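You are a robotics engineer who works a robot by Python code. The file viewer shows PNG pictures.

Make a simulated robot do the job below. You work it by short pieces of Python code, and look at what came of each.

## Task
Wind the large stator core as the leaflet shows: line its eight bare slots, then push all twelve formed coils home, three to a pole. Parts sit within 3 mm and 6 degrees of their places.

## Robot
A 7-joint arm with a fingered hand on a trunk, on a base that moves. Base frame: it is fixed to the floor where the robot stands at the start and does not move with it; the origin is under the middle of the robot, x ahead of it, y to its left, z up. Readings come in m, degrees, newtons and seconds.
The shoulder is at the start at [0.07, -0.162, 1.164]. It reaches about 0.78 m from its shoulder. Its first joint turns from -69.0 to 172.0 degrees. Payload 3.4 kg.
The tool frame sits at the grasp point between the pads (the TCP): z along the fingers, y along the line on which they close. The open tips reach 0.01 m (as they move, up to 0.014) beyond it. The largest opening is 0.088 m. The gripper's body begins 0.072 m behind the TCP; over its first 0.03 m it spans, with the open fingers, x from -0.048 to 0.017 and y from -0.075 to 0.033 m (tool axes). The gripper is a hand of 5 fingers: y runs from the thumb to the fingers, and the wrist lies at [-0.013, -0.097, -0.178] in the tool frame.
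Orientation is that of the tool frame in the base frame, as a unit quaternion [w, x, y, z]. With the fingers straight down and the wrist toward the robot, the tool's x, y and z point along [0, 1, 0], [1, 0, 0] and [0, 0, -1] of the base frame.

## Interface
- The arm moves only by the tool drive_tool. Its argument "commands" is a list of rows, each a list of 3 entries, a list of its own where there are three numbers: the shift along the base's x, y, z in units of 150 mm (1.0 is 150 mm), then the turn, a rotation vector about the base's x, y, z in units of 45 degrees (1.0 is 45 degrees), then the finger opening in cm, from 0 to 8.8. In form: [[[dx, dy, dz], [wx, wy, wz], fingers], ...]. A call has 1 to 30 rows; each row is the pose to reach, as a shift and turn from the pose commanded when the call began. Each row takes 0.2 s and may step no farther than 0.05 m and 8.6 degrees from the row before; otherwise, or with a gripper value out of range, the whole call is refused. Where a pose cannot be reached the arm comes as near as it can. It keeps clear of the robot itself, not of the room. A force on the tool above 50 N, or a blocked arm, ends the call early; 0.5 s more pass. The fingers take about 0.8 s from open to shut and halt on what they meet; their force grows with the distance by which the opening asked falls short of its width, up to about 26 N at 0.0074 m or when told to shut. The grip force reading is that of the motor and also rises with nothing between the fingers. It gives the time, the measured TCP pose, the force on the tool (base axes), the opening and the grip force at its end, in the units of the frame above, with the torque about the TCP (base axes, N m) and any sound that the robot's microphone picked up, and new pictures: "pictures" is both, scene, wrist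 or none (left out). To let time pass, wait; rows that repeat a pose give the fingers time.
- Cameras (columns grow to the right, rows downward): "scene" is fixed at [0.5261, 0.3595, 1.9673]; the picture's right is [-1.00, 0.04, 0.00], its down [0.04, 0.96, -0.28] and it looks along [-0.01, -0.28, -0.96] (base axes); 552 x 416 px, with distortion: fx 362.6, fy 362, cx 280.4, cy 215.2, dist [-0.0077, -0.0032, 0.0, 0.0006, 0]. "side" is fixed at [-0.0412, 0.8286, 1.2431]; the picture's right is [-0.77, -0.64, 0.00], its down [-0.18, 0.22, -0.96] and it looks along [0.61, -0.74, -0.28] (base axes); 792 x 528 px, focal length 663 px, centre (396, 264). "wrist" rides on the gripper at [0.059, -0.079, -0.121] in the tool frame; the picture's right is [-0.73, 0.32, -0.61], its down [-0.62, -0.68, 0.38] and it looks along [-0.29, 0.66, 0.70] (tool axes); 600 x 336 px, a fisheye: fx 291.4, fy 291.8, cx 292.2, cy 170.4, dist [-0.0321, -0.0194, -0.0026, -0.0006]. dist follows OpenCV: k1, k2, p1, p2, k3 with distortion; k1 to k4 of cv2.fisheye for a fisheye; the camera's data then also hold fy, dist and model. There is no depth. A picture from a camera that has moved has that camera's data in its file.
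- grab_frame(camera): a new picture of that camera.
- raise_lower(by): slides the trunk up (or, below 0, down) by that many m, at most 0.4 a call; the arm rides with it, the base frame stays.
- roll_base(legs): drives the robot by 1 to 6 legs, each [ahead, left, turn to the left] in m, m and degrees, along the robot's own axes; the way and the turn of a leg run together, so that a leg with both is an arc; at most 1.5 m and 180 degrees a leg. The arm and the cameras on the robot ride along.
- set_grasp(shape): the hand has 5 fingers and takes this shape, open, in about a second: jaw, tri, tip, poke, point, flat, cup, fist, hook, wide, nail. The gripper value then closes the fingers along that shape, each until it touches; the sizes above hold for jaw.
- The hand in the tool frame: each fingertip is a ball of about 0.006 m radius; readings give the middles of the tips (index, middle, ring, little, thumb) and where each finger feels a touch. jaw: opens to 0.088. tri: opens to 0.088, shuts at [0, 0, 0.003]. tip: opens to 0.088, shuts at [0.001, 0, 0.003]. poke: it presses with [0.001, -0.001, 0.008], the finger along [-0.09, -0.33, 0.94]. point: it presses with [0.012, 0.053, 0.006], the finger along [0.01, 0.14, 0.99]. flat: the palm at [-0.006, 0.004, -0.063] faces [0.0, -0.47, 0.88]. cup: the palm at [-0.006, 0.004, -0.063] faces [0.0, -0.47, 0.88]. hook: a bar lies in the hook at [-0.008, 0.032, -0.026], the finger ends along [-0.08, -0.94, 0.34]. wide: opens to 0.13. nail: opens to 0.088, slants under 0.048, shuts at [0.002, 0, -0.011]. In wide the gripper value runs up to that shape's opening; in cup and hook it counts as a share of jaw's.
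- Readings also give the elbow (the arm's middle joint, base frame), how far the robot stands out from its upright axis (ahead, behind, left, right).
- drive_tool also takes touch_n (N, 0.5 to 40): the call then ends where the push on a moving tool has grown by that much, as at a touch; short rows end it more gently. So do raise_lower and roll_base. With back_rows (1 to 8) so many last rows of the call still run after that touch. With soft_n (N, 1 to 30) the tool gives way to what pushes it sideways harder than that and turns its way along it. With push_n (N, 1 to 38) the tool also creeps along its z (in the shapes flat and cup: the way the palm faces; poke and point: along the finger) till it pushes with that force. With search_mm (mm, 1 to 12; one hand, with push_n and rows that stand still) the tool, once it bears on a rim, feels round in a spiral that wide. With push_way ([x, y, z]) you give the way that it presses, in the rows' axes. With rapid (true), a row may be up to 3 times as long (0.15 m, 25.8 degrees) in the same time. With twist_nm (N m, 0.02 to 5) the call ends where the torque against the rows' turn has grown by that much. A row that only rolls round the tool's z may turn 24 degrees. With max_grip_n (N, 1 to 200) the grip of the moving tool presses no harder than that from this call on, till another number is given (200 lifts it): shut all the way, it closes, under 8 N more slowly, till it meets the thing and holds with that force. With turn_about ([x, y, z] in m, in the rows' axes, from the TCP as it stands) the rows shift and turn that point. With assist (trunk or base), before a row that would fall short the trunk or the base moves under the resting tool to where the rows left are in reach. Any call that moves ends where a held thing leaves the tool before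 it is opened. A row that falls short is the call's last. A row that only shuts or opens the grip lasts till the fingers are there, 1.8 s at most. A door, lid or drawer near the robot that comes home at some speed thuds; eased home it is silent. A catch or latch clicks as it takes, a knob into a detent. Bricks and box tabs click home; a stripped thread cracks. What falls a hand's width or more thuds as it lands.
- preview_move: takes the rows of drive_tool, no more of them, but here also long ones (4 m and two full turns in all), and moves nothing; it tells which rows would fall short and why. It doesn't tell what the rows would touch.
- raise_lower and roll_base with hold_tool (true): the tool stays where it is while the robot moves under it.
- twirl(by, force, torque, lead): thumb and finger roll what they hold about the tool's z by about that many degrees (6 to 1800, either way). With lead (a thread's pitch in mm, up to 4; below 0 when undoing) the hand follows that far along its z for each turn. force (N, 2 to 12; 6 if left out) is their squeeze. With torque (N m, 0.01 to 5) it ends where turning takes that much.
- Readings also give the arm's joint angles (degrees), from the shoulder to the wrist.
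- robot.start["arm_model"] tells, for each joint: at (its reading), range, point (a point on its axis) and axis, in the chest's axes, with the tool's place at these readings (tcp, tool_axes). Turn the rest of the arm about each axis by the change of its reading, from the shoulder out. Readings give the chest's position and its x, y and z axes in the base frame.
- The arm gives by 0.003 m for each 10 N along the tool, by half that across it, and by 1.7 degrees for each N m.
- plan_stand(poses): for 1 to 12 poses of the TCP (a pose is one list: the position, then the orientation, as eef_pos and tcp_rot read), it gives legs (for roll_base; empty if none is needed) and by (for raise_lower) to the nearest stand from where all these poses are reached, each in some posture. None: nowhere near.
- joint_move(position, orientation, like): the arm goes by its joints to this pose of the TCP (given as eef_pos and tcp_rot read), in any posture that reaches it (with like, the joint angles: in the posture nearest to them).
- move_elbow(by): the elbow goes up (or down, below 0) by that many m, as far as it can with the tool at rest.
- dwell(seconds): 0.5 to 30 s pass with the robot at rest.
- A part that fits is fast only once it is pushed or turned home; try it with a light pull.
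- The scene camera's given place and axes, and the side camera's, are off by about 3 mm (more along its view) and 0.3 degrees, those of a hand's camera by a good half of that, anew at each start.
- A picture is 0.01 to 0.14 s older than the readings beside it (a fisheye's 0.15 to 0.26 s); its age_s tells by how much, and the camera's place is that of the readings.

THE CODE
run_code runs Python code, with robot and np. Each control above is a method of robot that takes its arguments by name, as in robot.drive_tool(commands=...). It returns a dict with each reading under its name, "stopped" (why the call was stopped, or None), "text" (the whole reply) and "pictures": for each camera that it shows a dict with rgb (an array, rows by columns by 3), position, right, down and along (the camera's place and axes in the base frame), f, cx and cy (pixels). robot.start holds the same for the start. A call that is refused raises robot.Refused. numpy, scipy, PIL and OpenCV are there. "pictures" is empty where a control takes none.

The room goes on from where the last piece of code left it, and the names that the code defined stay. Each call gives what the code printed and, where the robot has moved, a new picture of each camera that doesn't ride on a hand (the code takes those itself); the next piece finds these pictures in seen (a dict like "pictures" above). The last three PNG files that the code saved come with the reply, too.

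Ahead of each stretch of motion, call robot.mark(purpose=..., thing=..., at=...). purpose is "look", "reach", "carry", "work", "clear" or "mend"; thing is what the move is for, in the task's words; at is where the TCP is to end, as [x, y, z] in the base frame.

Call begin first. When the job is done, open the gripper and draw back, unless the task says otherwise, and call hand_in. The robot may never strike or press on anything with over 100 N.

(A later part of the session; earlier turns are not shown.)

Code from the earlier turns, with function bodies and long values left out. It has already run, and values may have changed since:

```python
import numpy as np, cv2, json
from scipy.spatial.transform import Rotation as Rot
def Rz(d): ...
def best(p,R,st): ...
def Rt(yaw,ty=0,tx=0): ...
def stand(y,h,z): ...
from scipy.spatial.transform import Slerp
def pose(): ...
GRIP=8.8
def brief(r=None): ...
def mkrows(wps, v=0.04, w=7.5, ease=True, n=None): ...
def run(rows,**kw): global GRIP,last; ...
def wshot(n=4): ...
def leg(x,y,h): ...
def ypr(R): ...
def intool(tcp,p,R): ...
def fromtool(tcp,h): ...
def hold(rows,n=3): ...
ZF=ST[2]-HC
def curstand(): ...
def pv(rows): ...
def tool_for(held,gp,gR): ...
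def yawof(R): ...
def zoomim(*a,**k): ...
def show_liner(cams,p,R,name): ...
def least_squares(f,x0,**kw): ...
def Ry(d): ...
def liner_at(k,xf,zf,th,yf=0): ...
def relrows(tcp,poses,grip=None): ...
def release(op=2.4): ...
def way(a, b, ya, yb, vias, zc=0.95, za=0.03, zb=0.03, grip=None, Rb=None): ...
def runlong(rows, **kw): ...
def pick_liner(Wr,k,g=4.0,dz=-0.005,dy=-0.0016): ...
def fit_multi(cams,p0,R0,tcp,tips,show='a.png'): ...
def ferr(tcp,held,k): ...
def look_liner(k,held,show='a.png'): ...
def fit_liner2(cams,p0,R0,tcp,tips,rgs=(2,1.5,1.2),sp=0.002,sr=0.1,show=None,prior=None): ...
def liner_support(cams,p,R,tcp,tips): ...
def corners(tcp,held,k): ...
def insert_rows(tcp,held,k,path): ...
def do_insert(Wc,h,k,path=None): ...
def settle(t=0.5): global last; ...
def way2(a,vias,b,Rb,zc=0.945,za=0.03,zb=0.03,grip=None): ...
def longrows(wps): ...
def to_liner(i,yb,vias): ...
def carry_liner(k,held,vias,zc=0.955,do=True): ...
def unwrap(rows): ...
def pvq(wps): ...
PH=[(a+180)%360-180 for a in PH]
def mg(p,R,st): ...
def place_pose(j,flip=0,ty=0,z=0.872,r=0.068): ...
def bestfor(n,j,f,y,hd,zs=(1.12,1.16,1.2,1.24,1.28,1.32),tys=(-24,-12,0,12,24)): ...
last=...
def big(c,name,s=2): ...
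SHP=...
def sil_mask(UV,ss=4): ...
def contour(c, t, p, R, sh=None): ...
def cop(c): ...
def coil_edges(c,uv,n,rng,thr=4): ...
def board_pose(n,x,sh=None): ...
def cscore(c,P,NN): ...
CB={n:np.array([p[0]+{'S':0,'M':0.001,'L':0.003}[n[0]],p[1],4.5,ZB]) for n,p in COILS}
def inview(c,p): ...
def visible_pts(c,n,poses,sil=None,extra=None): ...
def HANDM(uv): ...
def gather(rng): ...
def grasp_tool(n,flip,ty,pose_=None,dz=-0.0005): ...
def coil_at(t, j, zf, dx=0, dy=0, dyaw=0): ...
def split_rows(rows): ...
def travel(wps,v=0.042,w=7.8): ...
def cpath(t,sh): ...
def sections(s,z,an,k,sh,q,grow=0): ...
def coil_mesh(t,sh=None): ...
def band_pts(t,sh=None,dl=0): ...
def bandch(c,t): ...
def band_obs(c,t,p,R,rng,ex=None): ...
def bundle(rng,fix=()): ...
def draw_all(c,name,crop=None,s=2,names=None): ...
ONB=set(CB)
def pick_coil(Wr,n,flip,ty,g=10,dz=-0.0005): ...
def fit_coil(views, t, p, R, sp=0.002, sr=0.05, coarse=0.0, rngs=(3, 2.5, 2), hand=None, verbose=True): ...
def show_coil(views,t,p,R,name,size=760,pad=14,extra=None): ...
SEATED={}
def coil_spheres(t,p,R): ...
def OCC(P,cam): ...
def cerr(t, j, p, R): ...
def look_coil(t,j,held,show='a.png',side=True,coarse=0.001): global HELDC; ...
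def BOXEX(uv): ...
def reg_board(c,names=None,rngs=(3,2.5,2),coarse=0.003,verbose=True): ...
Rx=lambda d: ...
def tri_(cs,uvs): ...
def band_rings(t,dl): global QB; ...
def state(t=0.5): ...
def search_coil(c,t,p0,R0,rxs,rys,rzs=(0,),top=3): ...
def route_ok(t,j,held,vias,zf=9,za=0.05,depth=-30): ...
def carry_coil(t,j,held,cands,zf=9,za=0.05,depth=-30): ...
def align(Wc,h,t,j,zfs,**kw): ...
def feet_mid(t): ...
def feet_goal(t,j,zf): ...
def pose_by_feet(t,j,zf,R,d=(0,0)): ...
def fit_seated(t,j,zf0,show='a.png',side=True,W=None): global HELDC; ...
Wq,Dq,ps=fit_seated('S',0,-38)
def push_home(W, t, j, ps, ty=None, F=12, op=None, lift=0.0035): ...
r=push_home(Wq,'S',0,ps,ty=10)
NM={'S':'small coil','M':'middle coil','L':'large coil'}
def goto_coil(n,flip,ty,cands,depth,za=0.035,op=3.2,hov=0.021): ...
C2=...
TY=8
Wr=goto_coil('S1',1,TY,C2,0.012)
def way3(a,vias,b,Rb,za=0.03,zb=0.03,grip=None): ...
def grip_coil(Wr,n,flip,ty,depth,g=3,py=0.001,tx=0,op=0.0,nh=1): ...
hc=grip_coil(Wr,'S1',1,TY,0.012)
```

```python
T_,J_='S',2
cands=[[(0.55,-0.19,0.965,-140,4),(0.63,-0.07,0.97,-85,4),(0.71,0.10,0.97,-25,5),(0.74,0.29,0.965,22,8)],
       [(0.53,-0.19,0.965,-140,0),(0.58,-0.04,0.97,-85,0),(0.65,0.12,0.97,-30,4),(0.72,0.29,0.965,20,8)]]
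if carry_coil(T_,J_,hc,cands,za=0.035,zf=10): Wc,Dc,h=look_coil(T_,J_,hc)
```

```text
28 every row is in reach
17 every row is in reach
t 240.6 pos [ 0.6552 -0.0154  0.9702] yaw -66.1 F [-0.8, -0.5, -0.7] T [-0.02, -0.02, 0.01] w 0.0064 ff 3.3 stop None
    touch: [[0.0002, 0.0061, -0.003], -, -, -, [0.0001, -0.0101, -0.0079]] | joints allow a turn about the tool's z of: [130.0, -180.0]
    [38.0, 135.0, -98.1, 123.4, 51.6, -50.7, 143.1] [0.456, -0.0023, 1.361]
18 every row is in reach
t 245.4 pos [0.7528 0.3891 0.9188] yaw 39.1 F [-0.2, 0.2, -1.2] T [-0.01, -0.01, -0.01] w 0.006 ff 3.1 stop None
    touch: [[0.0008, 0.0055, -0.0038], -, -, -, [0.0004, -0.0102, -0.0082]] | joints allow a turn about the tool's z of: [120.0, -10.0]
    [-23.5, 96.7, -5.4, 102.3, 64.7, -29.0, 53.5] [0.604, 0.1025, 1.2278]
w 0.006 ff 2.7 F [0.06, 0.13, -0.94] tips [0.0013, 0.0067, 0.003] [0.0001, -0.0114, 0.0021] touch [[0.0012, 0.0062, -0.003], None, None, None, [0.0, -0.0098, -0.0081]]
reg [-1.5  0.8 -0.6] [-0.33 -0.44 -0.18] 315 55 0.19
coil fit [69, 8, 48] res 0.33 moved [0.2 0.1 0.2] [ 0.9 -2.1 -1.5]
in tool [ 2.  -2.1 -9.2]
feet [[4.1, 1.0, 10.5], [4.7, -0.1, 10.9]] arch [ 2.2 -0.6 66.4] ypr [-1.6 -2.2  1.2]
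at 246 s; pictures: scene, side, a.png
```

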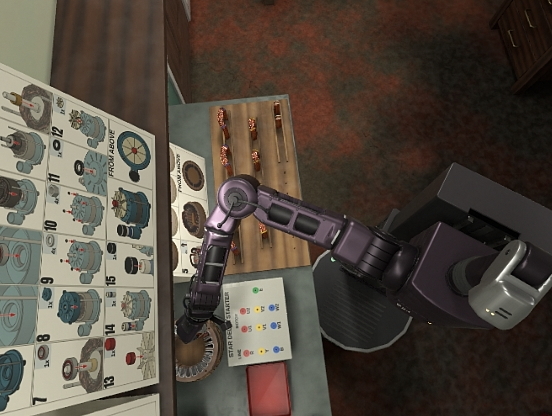

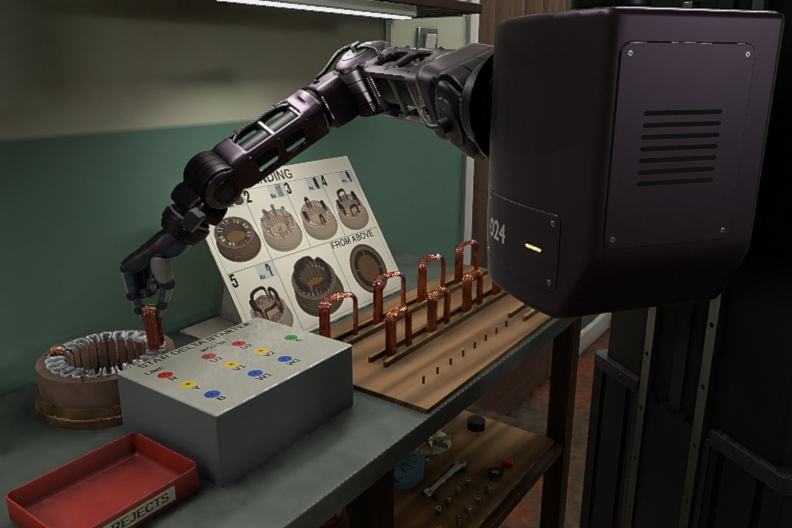

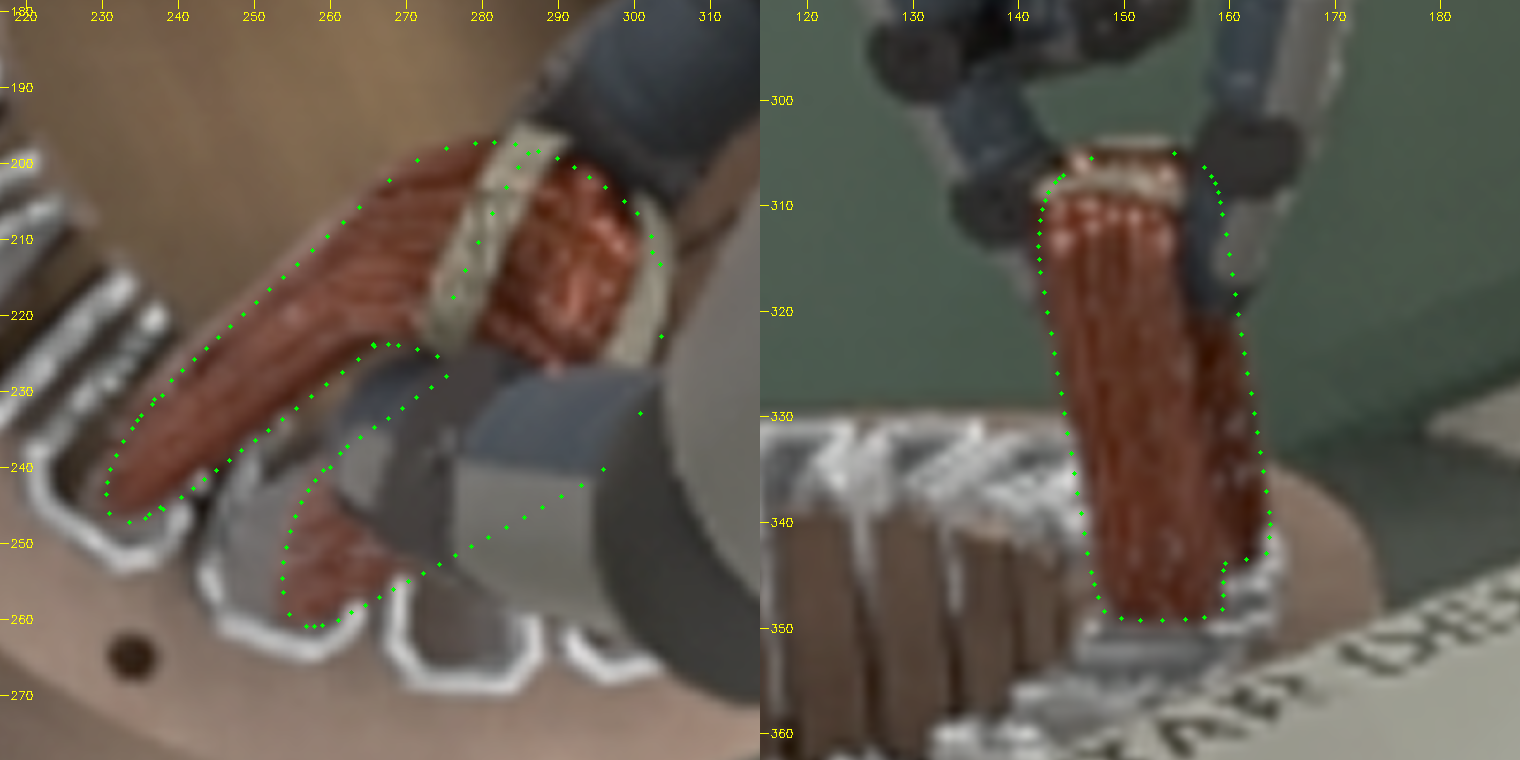

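```python
RO=0.0003
rows=align(Wc,h,T_,J_,(7.5,6))
if pv(rows):
    run(hold(rows,1)); state(0.6); Wc,Dc,h=look_coil(T_,J_,h,coarse=0)
```

```text
3 every row is in reach
t 246.9 pos [0.7549 0.3891 0.913 ] yaw 40.8 F [-0.3, 0.0, -0.6] T [0.02, 0.05, 0.02] w 0.006 ff 3.0 stop None
    touch: [[0.0011, 0.0058, -0.0032], -, -, -, [-0.0005, -0.0104, -0.0085]] | joints allow a turn about the tool's z of: [50.0, 0.0]
w 0.006 ff 3.0 F [-0.08, 0.36, -0.56] tips [0.0013, 0.0067, 0.003] [0.0001, -0.0114, 0.0021] touch [[0.0006, 0.0065, -0.003], None, None, None, [0.0, -0.0099, -0.0079]]
reg [-1.7  0.3  0. ] [-0.15 -0.51 -0.16] 293 51 0.2
coil fit [70, 8, 39] res 0.36 moved [-0.2  0.1 -0.3] [-0.6 -0.6  1.2]
in tool [ 1.9 -1.9 -8.9]
feet [[1.5, 0.2, 5.1], [1.1, -0.2, 5.0]] arch [ 0.6  0.3 60.7] ypr [ 1.3 -0.7 -0.3]
at 248 s; pictures: scene, side, a.png
```

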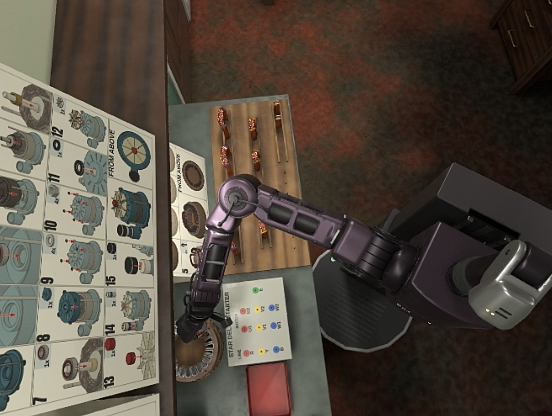

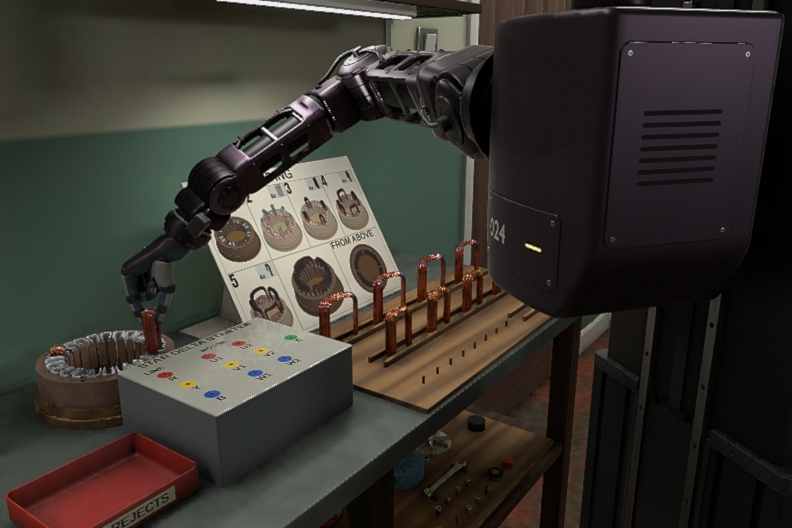

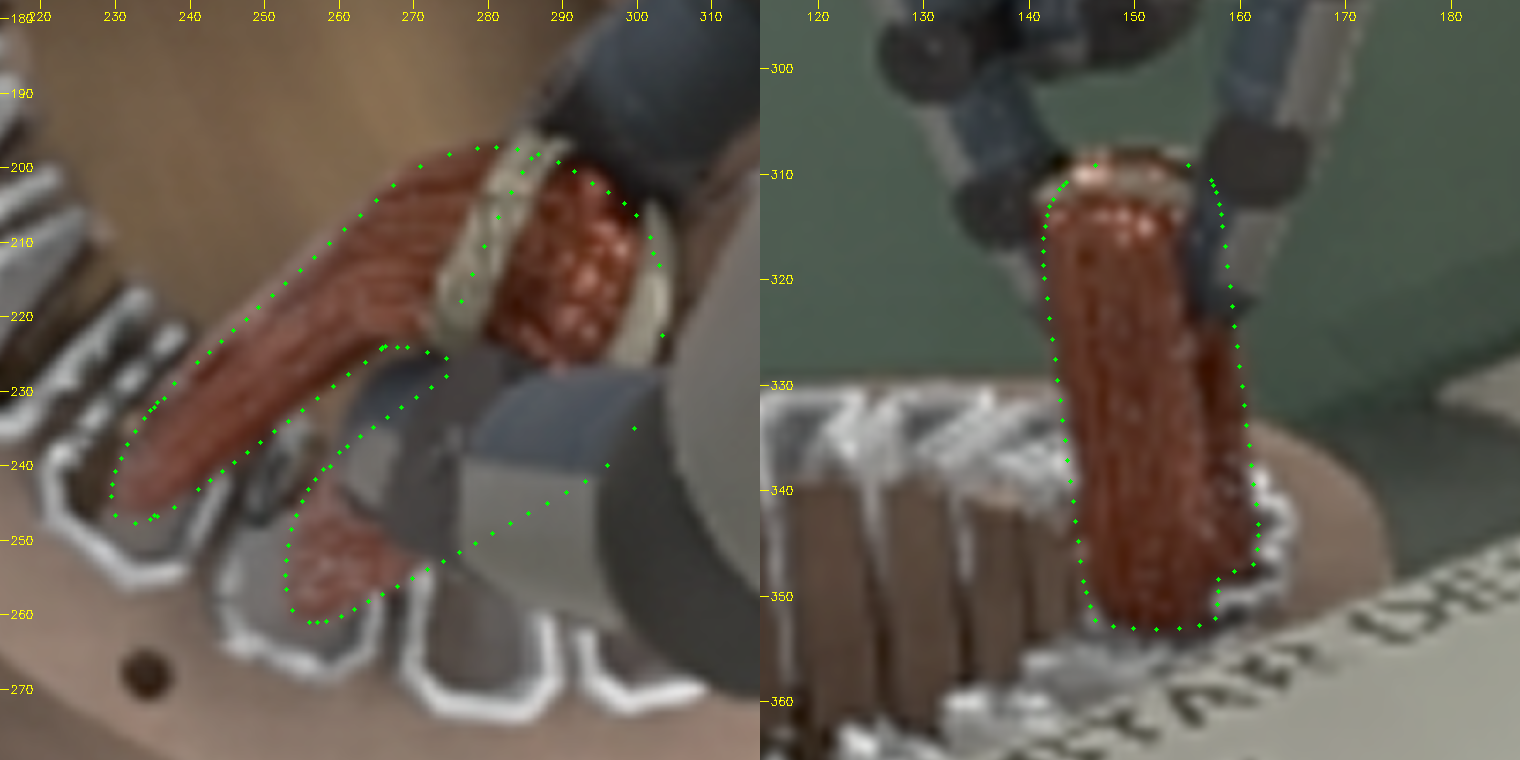

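```python
def insert_coil(Wc,h,t,j,zend=-30,z0=None,F=3,look=True):
    pc,Rc_=fromtool(Wc['tcp'],h); z0=(pc+Rc_@feet_mid(t))[2]*1000-ZF*1000
    zs=[z for z in (z0-0.7,3.2,1,-2,-6,-11,-17,-23,-28,-33,-38) if zend+1.5<z<z0]+[zend]
    Rm=Slerp([0,1],Rot.from_matrix(np.array([Rc_,Rz(PH[j])])))
    rows=relrows(Wc['tcp'],[tool_for(h,*pose_by_feet(t,j,z,Rm(min(1,0.6+0.2*i)).as_matrix())) for i,z in enumerate(zs)])
    if not pv(rows): return
    run(hold(rows,1),touch_n=F); state(0.5)
    return look_coil(t,j,h,coarse=0)
Wc,Dc,h2=insert_coil(Wc,h,T_,J_,-30)
```

```text
10 every row is in reach
t 249.9 pos [0.7552 0.3924 0.8778] yaw 39.3 F [0.2, 0.4, -0.1] T [-0.02, 0.0, 0.01] w 0.006 ff 3.2 stop None
    touch: [[0.001, 0.0061, -0.0024], -, -, -, [0.0004, -0.0099, -0.0091]] | joints allow a turn about the tool's z of: [50.0, -10.0]
w 0.006 ff 3.0 F [0.48, -0.1, -0.52] tips [0.0013, 0.0067, 0.003] [0.0004, -0.0101, 0.0024] touch [[0.0002, 0.0057, -0.0024], None, None, None, [-0.0001, -0.0105, -0.0085]]
reg [-0.8 -0.3  0.5] [-0.3  -0.33 -0.17] 288 49 0.19
coil fit [12, 7, 9] res 0.22 moved [-0.4  0.4 -0.9] [0.1 1.7 1.3]
in tool [ 1.4 -1.5 -8.1]
feet [[-2.4, 0.0, -30.9], [-2.6, 0.7, -30.9]] arch [-0.7  0.4 24.8] ypr [1.2 1.8 0. ]
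at 250 s; pictures: scene, side, a.png
```

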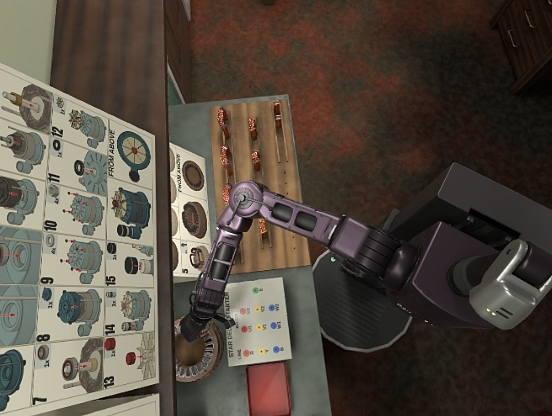

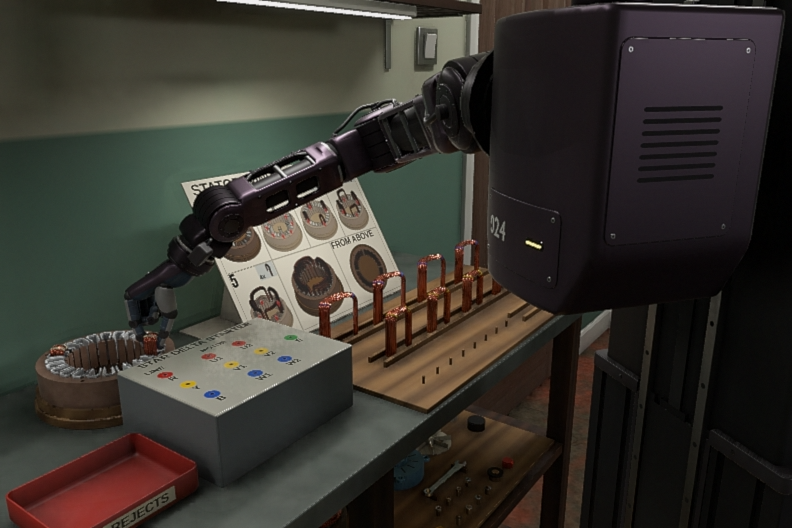

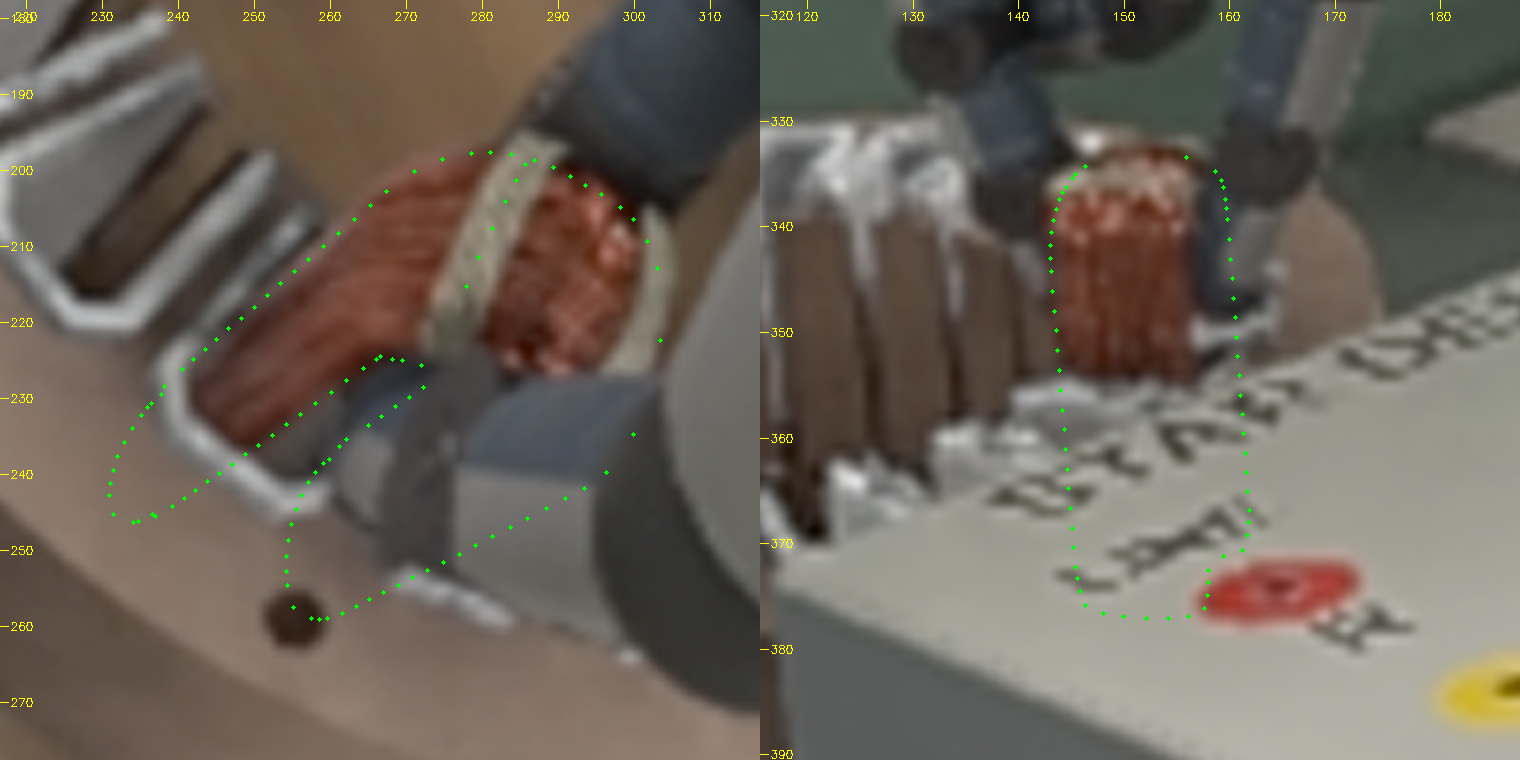

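```python
def let_go(t,j,op=2.8):
    robot.mark(purpose='clear',thing=NM[t],at=[float(v) for v in pose()[0]])
    run([[[0,0,0],[0,0,0],op]]); settle(0.5)
    return fit_seated(t,j,-45,show='b.png')
def push_home(W,t,j,ps,F=8,lift=0.003,ty=None):
    p,R=W['tcp']; top=ps[0]+[0,0,SHP['b']]; TP=np.array([0.0005,-0.0005,0.003]); R2=R if ty is None else Rt(yawof(R),ty)
    a=top+[0,0,0.0062+lift]-R2@TP; g0=GRIP; need=a[2]-p[2]
    robot.mark(purpose='work',thing=NM[t],at=[float(v) for v in a-[0,0,lift]])
    Rm=Slerp([0,1],Rot.from_matrix(np.array([R,R2])))
    rows=relrows(W['tcp'],[(p+(a-p)*[0.4,0.4,0.7],Rm(0.45).as_matrix())],grip=g0)+relrows(W['tcp'],[(a,Rm(0.9).as_matrix())],grip=g0*0.8)+relrows(W['tcp'],[(a,R2)],grip=0.05)
    if not pv(rows): return
    run(rows,max_grip_n=10)
    z0=pose()[0][2]; r=run([[[0,0,-d/0.15],[0,0,0],0.05] for d in (0.004,0.008,0.012,0.015)],touch_n=F)
    print('pressed down by',round((z0-pose()[0][2])*1000,1),'mm of',lift*1000,'free',[l for l in r['text'].split('\n') if 'sound' in l or 'click' in l]); return r
Wq,Dq,ps=let_go(T_,J_)
if ps[0][2]-ZF<SHP['H'+T_]-0.030:
    push_home(Wq,T_,J_,ps); Wq2,Dq2,ps2=fit_seated(T_,J_,-45)
```

```text
t 251.8 pos [0.7551 0.3921 0.8779] yaw 39.3 F [-0.5, 0.2, 0.0] T [0.01, -0.03, -0.04] w 0.0275 ff 0.0 stop None
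    mean force: [0.03, -0.17, -0.7] | joints allow a turn about the tool's z of: [50.0, -10.0]
reg [-0.7 -0.7  0.1] [-0.09 -0.3  -0.19] 280 48 0.19
band scan -48.0
coil fit [10, 13, 9] res 0.27 moved [ 1.2 -0.3  0.8] [ 0.7  0.1 -0. ]
feet [[1.4, 0.6, -47.3], [1.5, 0.2, -47.1]] arch [ 1.5 -0.3  8.5] ypr [-0.   0.1  0.7]
3 every row is in reach
t 254.7 pos [0.7537 0.3887 0.8864] yaw 39.3 F [-0.6, 0.0, -0.5] T [0.02, 0.02, 0.01] w 0.0 ff 10.2 stop None
    joints allow a turn about the tool's z of: [50.0, -10.0]
t 255.9 pos [0.7538 0.391  0.884 ] yaw 39.3 F [-0.2, -0.7, 1.2] T [0.01, 0.0, -0.03] w 0.0 ff 10.1 stop stopped in row 3: the force on the tool changed by as much as was asked; the commanded pose now lies on the row's line, as far along as the tool got
    joints allow a turn about the tool's z of: [50.0, -10.0] | stopped in row 3: the force on the tool changed by as much as was asked; the commanded pose now lies on the row's line, as far along as the tool got
pressed down by 2.4 mm of 3.0 free []
reg [-0.5 -0.3 -0.2] [-0.18 -0.4  -0.18] 314 51 0.19
band scan -47.0
coil fit [5, 11, 9] res 0.27 moved [ 0.1 -1.   0.9] [ 0.2 -0.3  0.4]
feet [[0.8, -0.6, -46.1], [0.5, -0.8, -46.0]] arch [ 0.4 -1.   9.6] ypr [ 0.4 -0.3  0.2]
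at 256 s; pictures: scene, side, b.png, a.png
```

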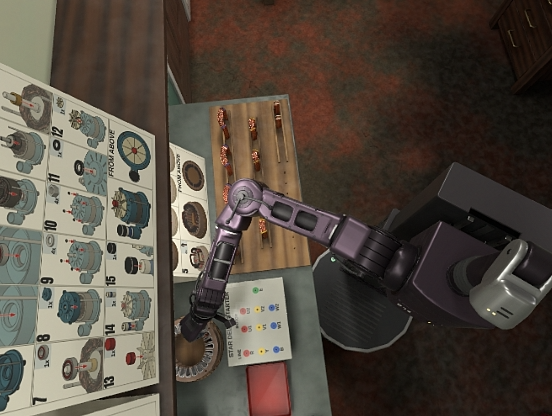

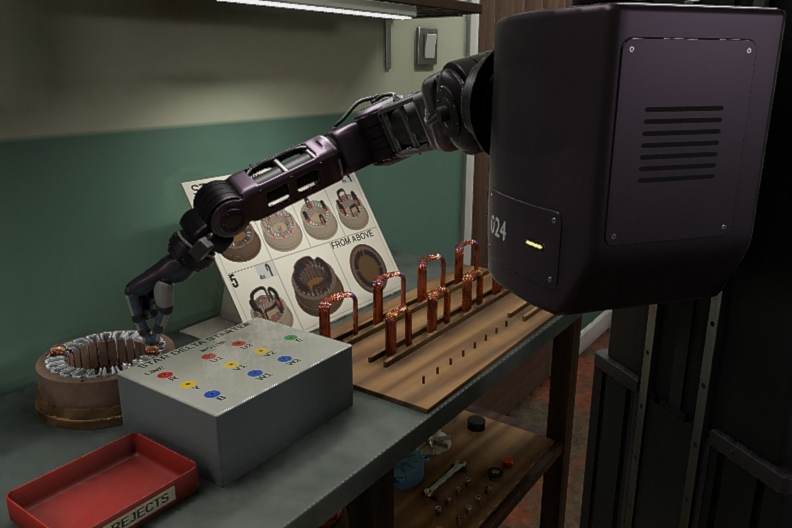

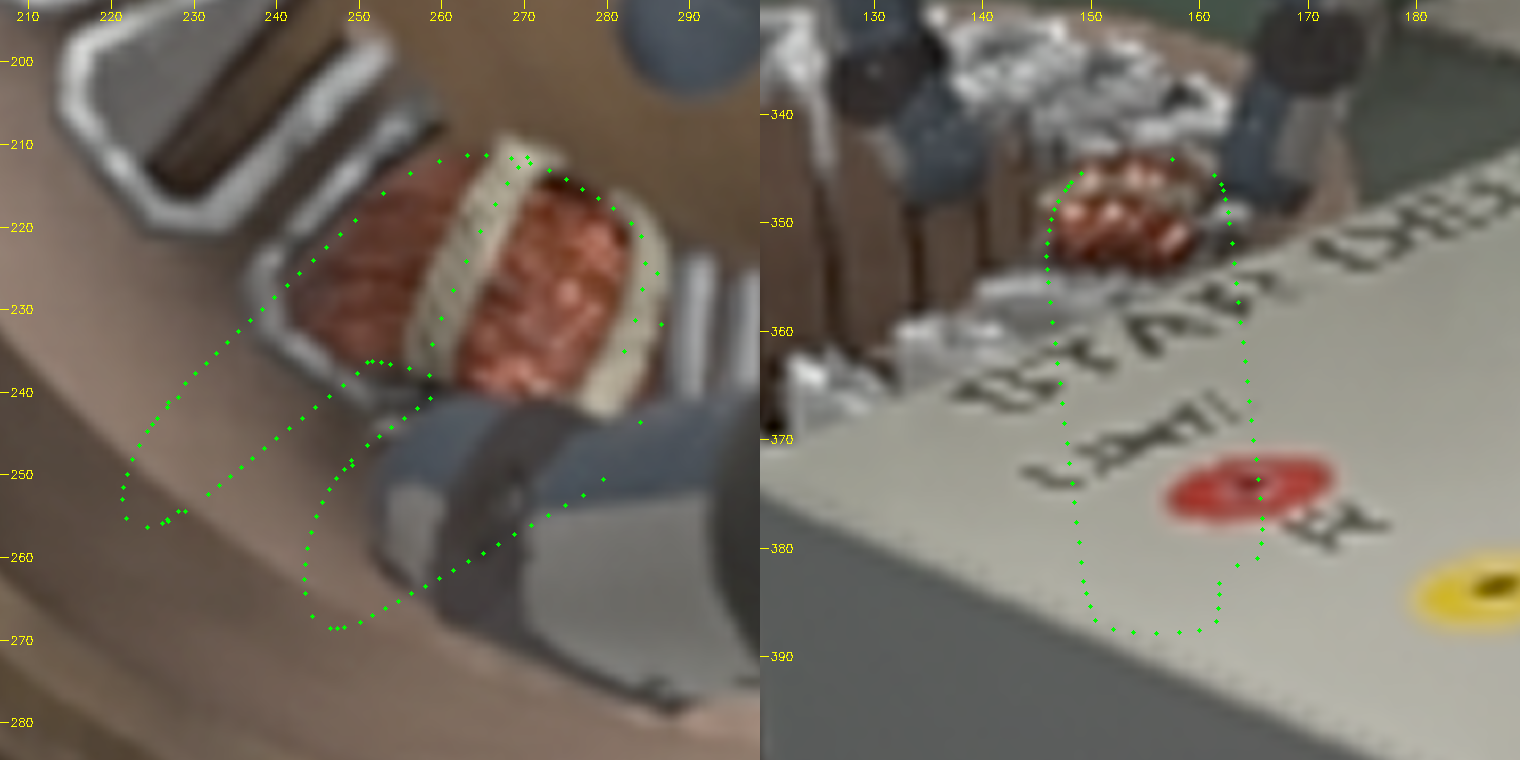

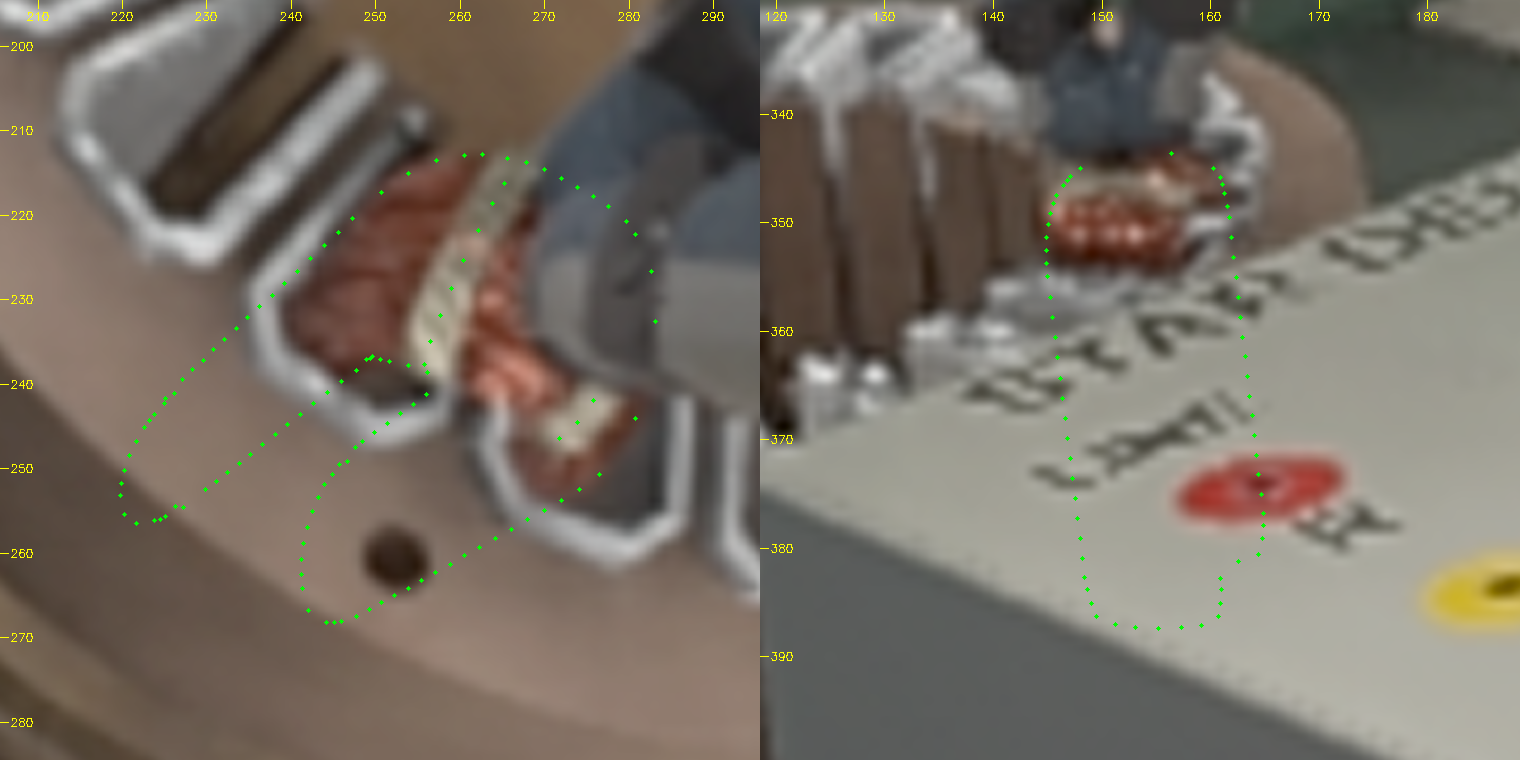

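```python
SEATED['S1']=coil_at('S',2,-46,dx=0.5)
def pkpl(n,j,f,ty,st,depth=0.012):
    a=grasp_tool(n,f,ty,dz=-depth); hd=intool(a,*board_pose(n,CB[n])); b=tool_for(hd,*coil_at(n[0],j,-35))
    return min(mg(*a,st),mg(*b,st))
for y in (0.14,0.18,0.22,0.26,0.3):
    for hd in (15,22,30,37):
        o=[]
        for n,j,tys in (('S2',3,(18,24,30)),('S3',1,(-24,-30)),('S3',3,(24,30)),('S2',1,(-24,-30))):
            o.append((n,j)+max((pkpl(n,j,0,ty,stand(y,hd,z)),ty,z) for ty in tys for z in (1.12,1.16,1.2,1.24)))
        print(y,hd,o)
```

```text
0.14 15 [('S2', 3, -1, 30, 1.24), ('S3', 1, -1, -24, 1.24), ('S3', 3, -1, 30, 1.24), ('S2', 1, -1, -24, 1.24)]
0.14 22 [('S2', 3, 14, 30, 1.12), ('S3', 1, -1, -24, 1.24), ('S3', 3, 14, 30, 1.12), ('S2', 1, -1, -24, 1.24)]
0.14 30 [('S2', 3, 14, 30, 1.2), ('S3', 1, 14, -30, 1.12), ('S3', 3, 13, 24, 1.16), ('S2', 1, 9, -30, 1.12)]
0.14 37 [('S2', 3, 12, 30, 1.16), ('S3', 1, 24, -30, 1.2), ('S3', 3, 12, 24, 1.2), ('S2', 1, 20, -30, 1.2)]
0.18 15 [('S2', 3, 13, 30, 1.12), ('S3', 1, -1, -24, 1.24), ('S3', 3, 8, 30, 1.12), ('S2', 1, -1, -24, 1.24)]
0.18 22 [('S2', 3, 15, 30, 1.2), ('S3', 1, -1, -24, 1.24), ('S3', 3, 13, 24, 1.16), ('S2', 1, -1, -24, 1.24)]
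0.18 30 [('S2', 3, 14, 30, 1.2), ('S3', 1, 25, -30, 1.2), ('S3', 3, 7, 24, 1.16), ('S2', 1, 25, -30, 1.2)]
0.18 37 [('S2', 3, 12, 24, 1.2), ('S3', 1, 25, -30, 1.16), ('S3', 3, -1, 30, 1.24), ('S2', 1, 25, -24, 1.2)]
0.22 15 [('S2', 3, 15, 24, 1.16), ('S3', 1, -1, -24, 1.24), ('S3', 3, -1, 30, 1.24), ('S2', 1, -1, -24, 1.24)]
0.22 22 [('S2', 3, 14, 24, 1.16), ('S3', 1, 22, -30, 1.16), ('S3', 3, -1, 30, 1.24), ('S2', 1, 17, -30, 1.16)]
0.22 30 [('S2', 3, 15, 18, 1.24), ('S3', 1, 32, -30, 1.2), ('S3', 3, -1, 30, 1.24), ('S2', 1, 29, -30, 1.24)]
0.22 37 [('S2', 3, 12, 18, 1.2), ('S3', 1, 22, -30, 1.2), ('S3', 3, -1, 30, 1.24), ('S2', 1, 25, -30, 1.16)]
0.26 15 [('S2', 3, 14, 18, 1.16), ('S3', 1, 25, -30, 1.16), ('S3', 3, -1, 30, 1.24), ('S2', 1, 22, -30, 1.16)]
0.26 22 [('S2', 3, 13, 18, 1.16), ('S3', 1, 32, -30, 1.2), ('S3', 3, -1, 30, 1.24), ('S2', 1, 27, -30, 1.2)]
0.26 30 [('S2', 3, 6, 18, 1.16), ('S3', 1, 32, -30, 1.2), ('S3', 3, -1, 30, 1.24), ('S2', 1, 31, -30, 1.24)]
0.26 37 [('S2', 3, -1, 30, 1.24), ('S3', 1, 18, -30, 1.24), ('S3', 3, -1, 30, 1.24), ('S2', 1, 23, -30, 1.16)]
0.3 15 [('S2', 3, -1, 30, 1.24), ('S3', 1, 28, -30, 1.16), ('S3', 3, -1, 30, 1.24), ('S2', 1, 27, -30, 1.2)]
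0.3 22 [('S2', 3, -1, 30, 1.24), ('S3', 1, 33, -30, 1.2), ('S3', 3, -1, 30, 1.24), ('S2', 1, 32, -30, 1.24)]
0.3 30 [('S2', 3, -1, 30, 1.24), ('S3', 1, 29, -30, 1.24), ('S3', 3, -1, 30, 1.24), ('S2', 1, 33, -30, 1.2)]
0.3 37 [('S2', 3, -1, 30, 1.24), ('S3', 1, 20, -30, 1.24), ('S3', 3, -1, 30, 1.24), ('S2', 1, 18, -30, 1.24)]
at 256 s; pictures: none, as the robot has not moved
```

```python
def restand(y,hd,via,thing,at,grip=3.2):
    global last
    p0,R0=pose(); robot.mark(purpose='reach',thing=thing,at=[float(v) for v in at])
    rows=mkrows([(p0+[0,0,0.03],None,None),(np.array(via[:3]),Rt(*via[3:]),grip)],v=0.036)
    if not pv(rows): return False
    r=run(rows)
    if r['stopped']: return False
    lg=leg(*stand(y,hd,0)[:3]); print(lg); last=robot.roll_base(legs=[lg]); brief(); print(curstand(),last['joint angles'],last['elbow']); return not last['stopped']
TY=20
if restand(0.22,28,(0.70,0.36,0.96,35,8),'small coil',grasp_tool('S2',0,TY,dz=-0.012)[0]):
    Wr=goto_coil('S2',0,TY,[[(0.60,-0.14,0.95,4.5,15)],[(0.62,-0.2,0.95,4.5,15)],[(0.60,-0.1,0.95,20,15)]],0.012,za=0)
```

```text
5 every row is in reach
t 257.6 pos [0.6983 0.3587 0.9617] yaw 34.8 F [0.5, -0.8, 0.1] T [0.0, 0.0, 0.04] w 0.0328 ff 0.0 stop None
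    joints allow a turn about the tool's z of: [40.0, -130.0]
[-0.02569630391880698, -0.03341711172998401, -29.799999999999997]
t 259.6 pos [0.6791 0.0322 0.9599] yaw 5.1 F [-1.2, 0.1, -0.2] T [-0.03, -0.03, -0.01] w 0.0329 ff 0.0 stop None
(np.float64(0.1508), np.float64(0.2217), np.float64(27.7), 1.2098) [5.8, 111.3, -41.7, 122.4, 39.8, -26.5, 90.6] [0.4398, -0.1474, 1.3083]
11 every row is in reach
12 every row is in reach
t 262.3 pos [ 0.5098 -0.3093  0.8914] yaw 3.8 F [-0.7, -0.4, 0.5] T [-0.02, -0.01, -0.01] w 0.0329 ff 0.0 stop None
    joints allow a turn about the tool's z of: [90.0, 0.0]
    [66.8, 110.2, -146.1, 55.0, 32.3, 60.0, 84.2] [0.3433, -0.1955, 1.2212]
board reg [2.5 2.1 0.3] [0.02 0.27 0.11] 425 0.17
coil fit [52, 10] res 0.3 moved [-0.3 -0.2 -0.1] [ 0.2 -0.5  4.2]
[ 0.5096 -0.3072  0.8672] [ 7.8 -0.5  0.2]
at 263 s; pictures: scene, side, a.png
```

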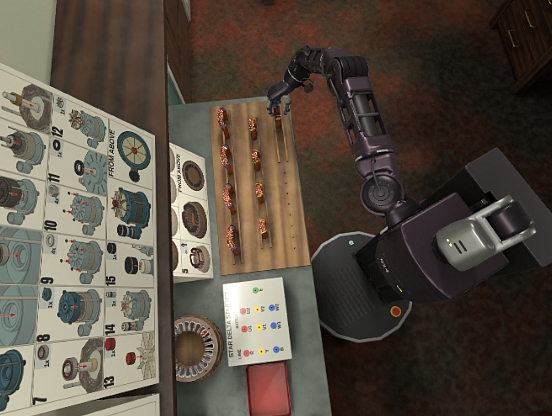

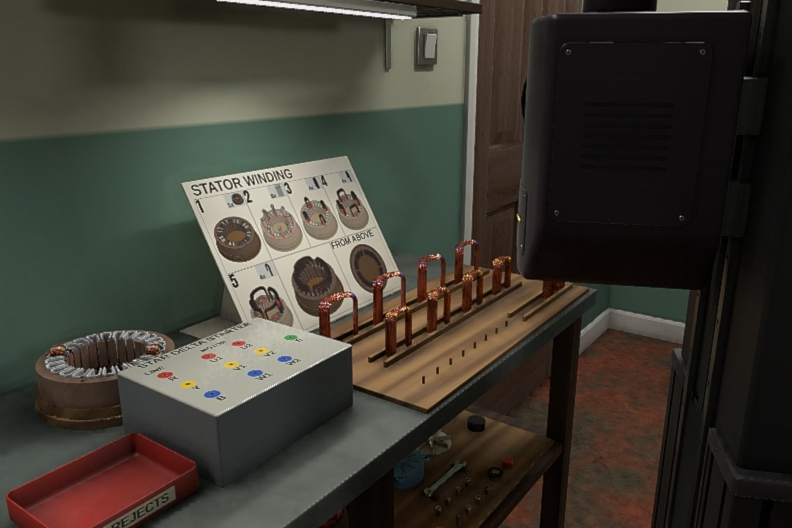

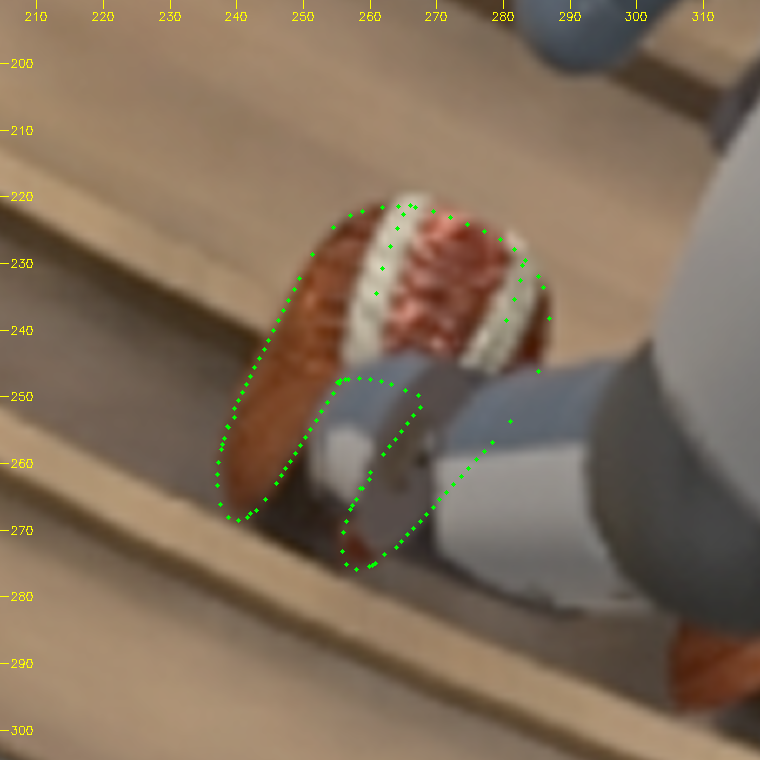

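```python
CB['S2'][2]=5.0
hc=grip_coil(Wr,'S2',0,TY,0.012,py=0.0)
T_,J_='S',3
cands=[[(0.55,-0.24,0.965,0,18),(0.63,-0.05,0.97,-15,18),(0.70,0.14,0.97,-30,20),(0.78,0.31,0.965,-43,20)],
       [(0.57,-0.24,0.965,-10,15),(0.67,-0.05,0.97,-30,15),(0.73,0.16,0.97,-40,20),(0.79,0.31,0.965,-48,20)]]
if hc is not None:
    for v in cands: route_ok(T_,J_,hc,v,10,0.035)
```

```text
shift [ -0.2  -1.7 -33.2] turn [ 0.2 -0.2  1.2]
6 every row is in reach
t 266.5 pos [ 0.5103 -0.3112  0.858 ] yaw 5.0 F [-0.6, 0.2, -0.2] T [0.0, 0.06, -0.02] w 0.0055 ff 2.9 stop None
    mean force: [-0.16, -0.02, 0.02] | touch: [[0.0014, 0.0077, -0.007], -, -, -, [0.0013, -0.0094, -0.0035]] | joints allow a turn about the tool's z of: [70.0, -10.0]
w 0.0056 ff 2.7 F [-0.35, 0.12, -0.2] tips [0.0012, 0.006, 0.0032] [-0.0005, -0.0109, 0.0034] touch [[0.0029, 0.0077, -0.0067], None, None, None, [0.0014, -0.0111, -0.005]]
board reg [2.1 2.4 1. ] [-0.04  0.31  0.07] 608 0.16
coil fit [51, 12] res 0.21 moved [-1.4 -0.7  0.5] [ 0.7 -5.2  3.5]
in tool [ 4.2 -2.9 -8.6] ypr [ 8.5 -5.2  0.6] rise 0.5
19 would fall short: row 16, 17, 18, 19 (row 16: joint 1, 2 at its end (1 is at the shoulder); short by 0.022 m and 2.0 degrees; anot
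19 would fall short: row 16, 17, 18, 19 (row 16: joint 1, 2 at its end (1 is at the shoulder); short by 0.028 m and 2.0 degrees; anot
at 267 s; pictures: scene, side, a.png
```

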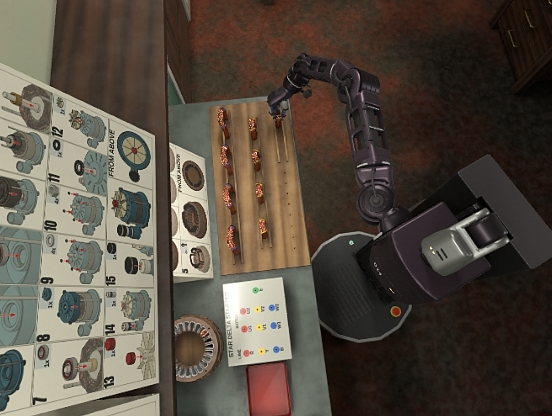

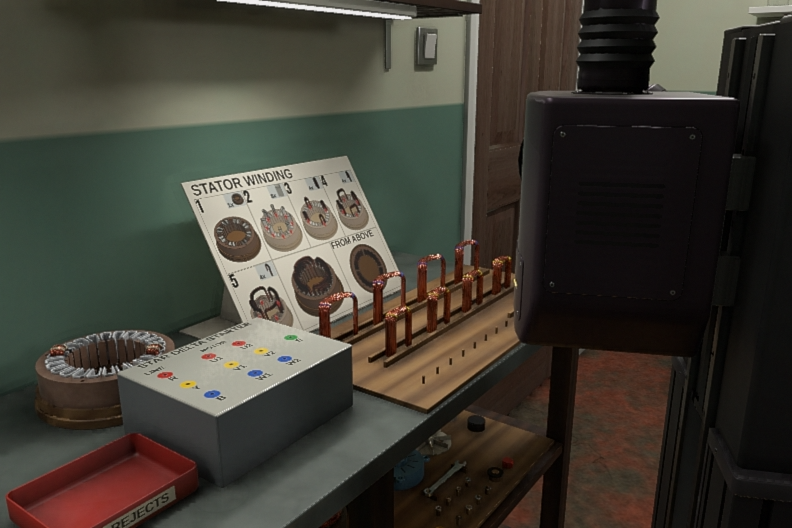

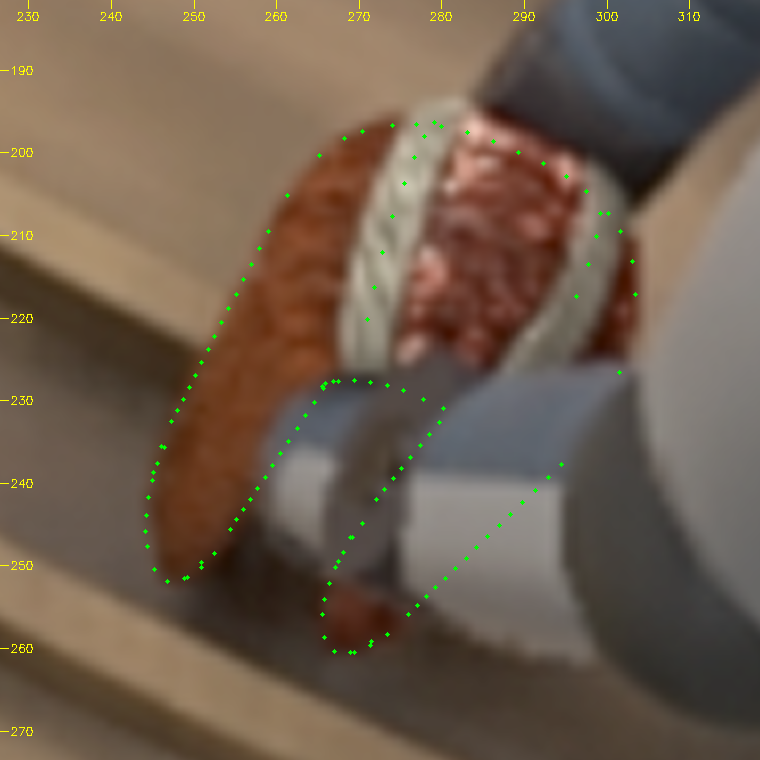

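```python
print(curstand(),last['joint angles'],last['elbow'])
def route_txt(t,j,held,vias,zf=10,za=0.035,depth=-30):
    p0,R0=pose(); gp_,gR_=tool_for(held,*coil_at(t,j,zf)); e=tool_for(held,*coil_at(t,j,depth))
    return pvq(way3(p0,vias,gp_,gR_,za=za,zb=0.025)+[(e[0],e[1],None)])
good=[]
for xm in (0.68,0.76):
    for ym,y2 in ((30,10),(0,-20),(-50,-60),(-80,-70)):
        for tm in (0,20,35):
            v=[(0.56,-0.25,0.965,(4+ym)/2,(20+tm)/2),(xm-0.03,-0.08,0.965,ym,tm),(xm+0.01,0.12,0.965,ym,tm),(0.79,0.31,0.96,(y2-50)/2,(20+tm)/2)]
            ok,n_,tx=route_txt('S',3,hc,v); print(xm,ym,tm,n_,tx[:90])
            if ok: good.append(v)
e=tool_for(hc,*coil_at('S',3,-30)); st=curstand()
for z in (1.1,1.15,1.2,1.25): print(z,best(*e,(*st[:3],z))[0].__round__(1),np.round(best(*e,(*st[:3],z))[1]) if best(*e,(*st[:3],z))[1] is not None else None)
```

```text
(np.float64(0.1508), np.float64(0.2217), np.float64(27.7), 1.147) [73.9, 118.8, -131.6, 56.7, 5.9, 58.5, 98.1] [0.3062, -0.201, 1.1657]
0.68 30 0 23 would fall short: row 18, 19, 20, 21, 22, 23 (row 18: joint 1, 2 at its end (1 is at the s
0.68 30 20 23 would fall short: row 19, 20, 21, 22, 23 (row 19: joint 1, 2 at its end (1 is at the shoul
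0.68 30 35 23 would fall short: row 19, 20, 21, 22, 23 (row 19: joint 1, 2 at its end (1 is at the shoul
0.68 0 0 20 would fall short: row 16, 17, 18, 19, 20 (row 16: joint 1, 2 at its end (1 is at the shoul
0.68 0 20 20 every row is in reach
0.68 0 35 20 every row is in reach
0.68 -50 0 21 would fall short: row 17, 18, 19, 20, 21 (row 17: joint 2, 6 at its end (1 is at the shoul
0.68 -50 20 21 would fall short: row 17, 18, 19, 20, 21 (row 17: joint 1, 2, 6 at its end (1 is at the sh
0.68 -50 35 21 would fall short: row 18, 19, 20, 21 (row 18: joint 1, 2 at its end (1 is at the shoulder)
0.68 -80 0 24 would fall short: row 18, 19, 20, 21, 22, 23, 24 (row 18: joint 2, 6 at its end (1 is at t
0.68 -80 20 23 would fall short: row 14, 15, 16, 17, 18, 19, 20, 21, 22, 23 (row 14: joint 6, 7 at its en
0.68 -80 35 23 would fall short: row 12, 13, 14, 15, 16, 17, 18, 19, 20, 21, 22, 23 (row 12: joint 6, 7 a
0.76 30 0 24 would fall short: row 19, 20, 21, 22, 23, 24 (row 19: joint 1, 2 at its end (1 is at the s
0.76 30 20 24 would fall short: row 20, 21, 22, 23, 24 (row 20: joint 1, 2 at its end (1 is at the shoul
0.76 30 35 24 would fall short: row 20, 21, 22, 23, 24 (row 20: joint 1, 2 at its end (1 is at the shoul
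0.76 0 0 21 would fall short: row 17, 18, 19, 20, 21 (row 17: joint 1, 2 at its end (1 is at the shoul
0.76 0 20 20 would fall short: row 17, 18, 19, 20 (row 17: joint 1, 2 at its end (1 is at the shoulder)
0.76 0 35 21 would fall short: row 18, 19, 20, 21 (row 18: joint 1, 2 at its end (1 is at the shoulder)
0.76 -50 0 21 would fall short: row 17, 18, 19, 20, 21 (row 17: joint 2, 6 at its end (1 is at the shoul
0.76 -50 20 21 would fall short: row 18, 19, 20, 21 (row 18: joint 1, 2, 6 at its end (1 is at the should
0.76 -50 35 21 every row is in reach
0.76 -80 0 23 would fall short: row 17, 18, 19, 20, 21, 22, 23 (row 17: joint 2, 6 at its end (1 is at t
0.76 -80 20 23 would fall short: row 19, 20, 21, 22, 23 (row 19: joint 2, 6 at its end (1 is at the shoul
0.76 -80 35 23 would fall short: row 14, 15, 16, 17, 18, 19, 20, 21, 22, 23 (row 14: joint 6, 7 at its en
1.1 13.6 [ 100.   13. -131.   52.   84.  -67.  131.]
1.15 16.7 [  93.   12. -130.   48.   81.  -64.  133.]
1.2 18.7 [  85.    9. -128.   39. -102.   61.  -48.]
1.25 -1 None
at 267 s; pictures: scene, side
```

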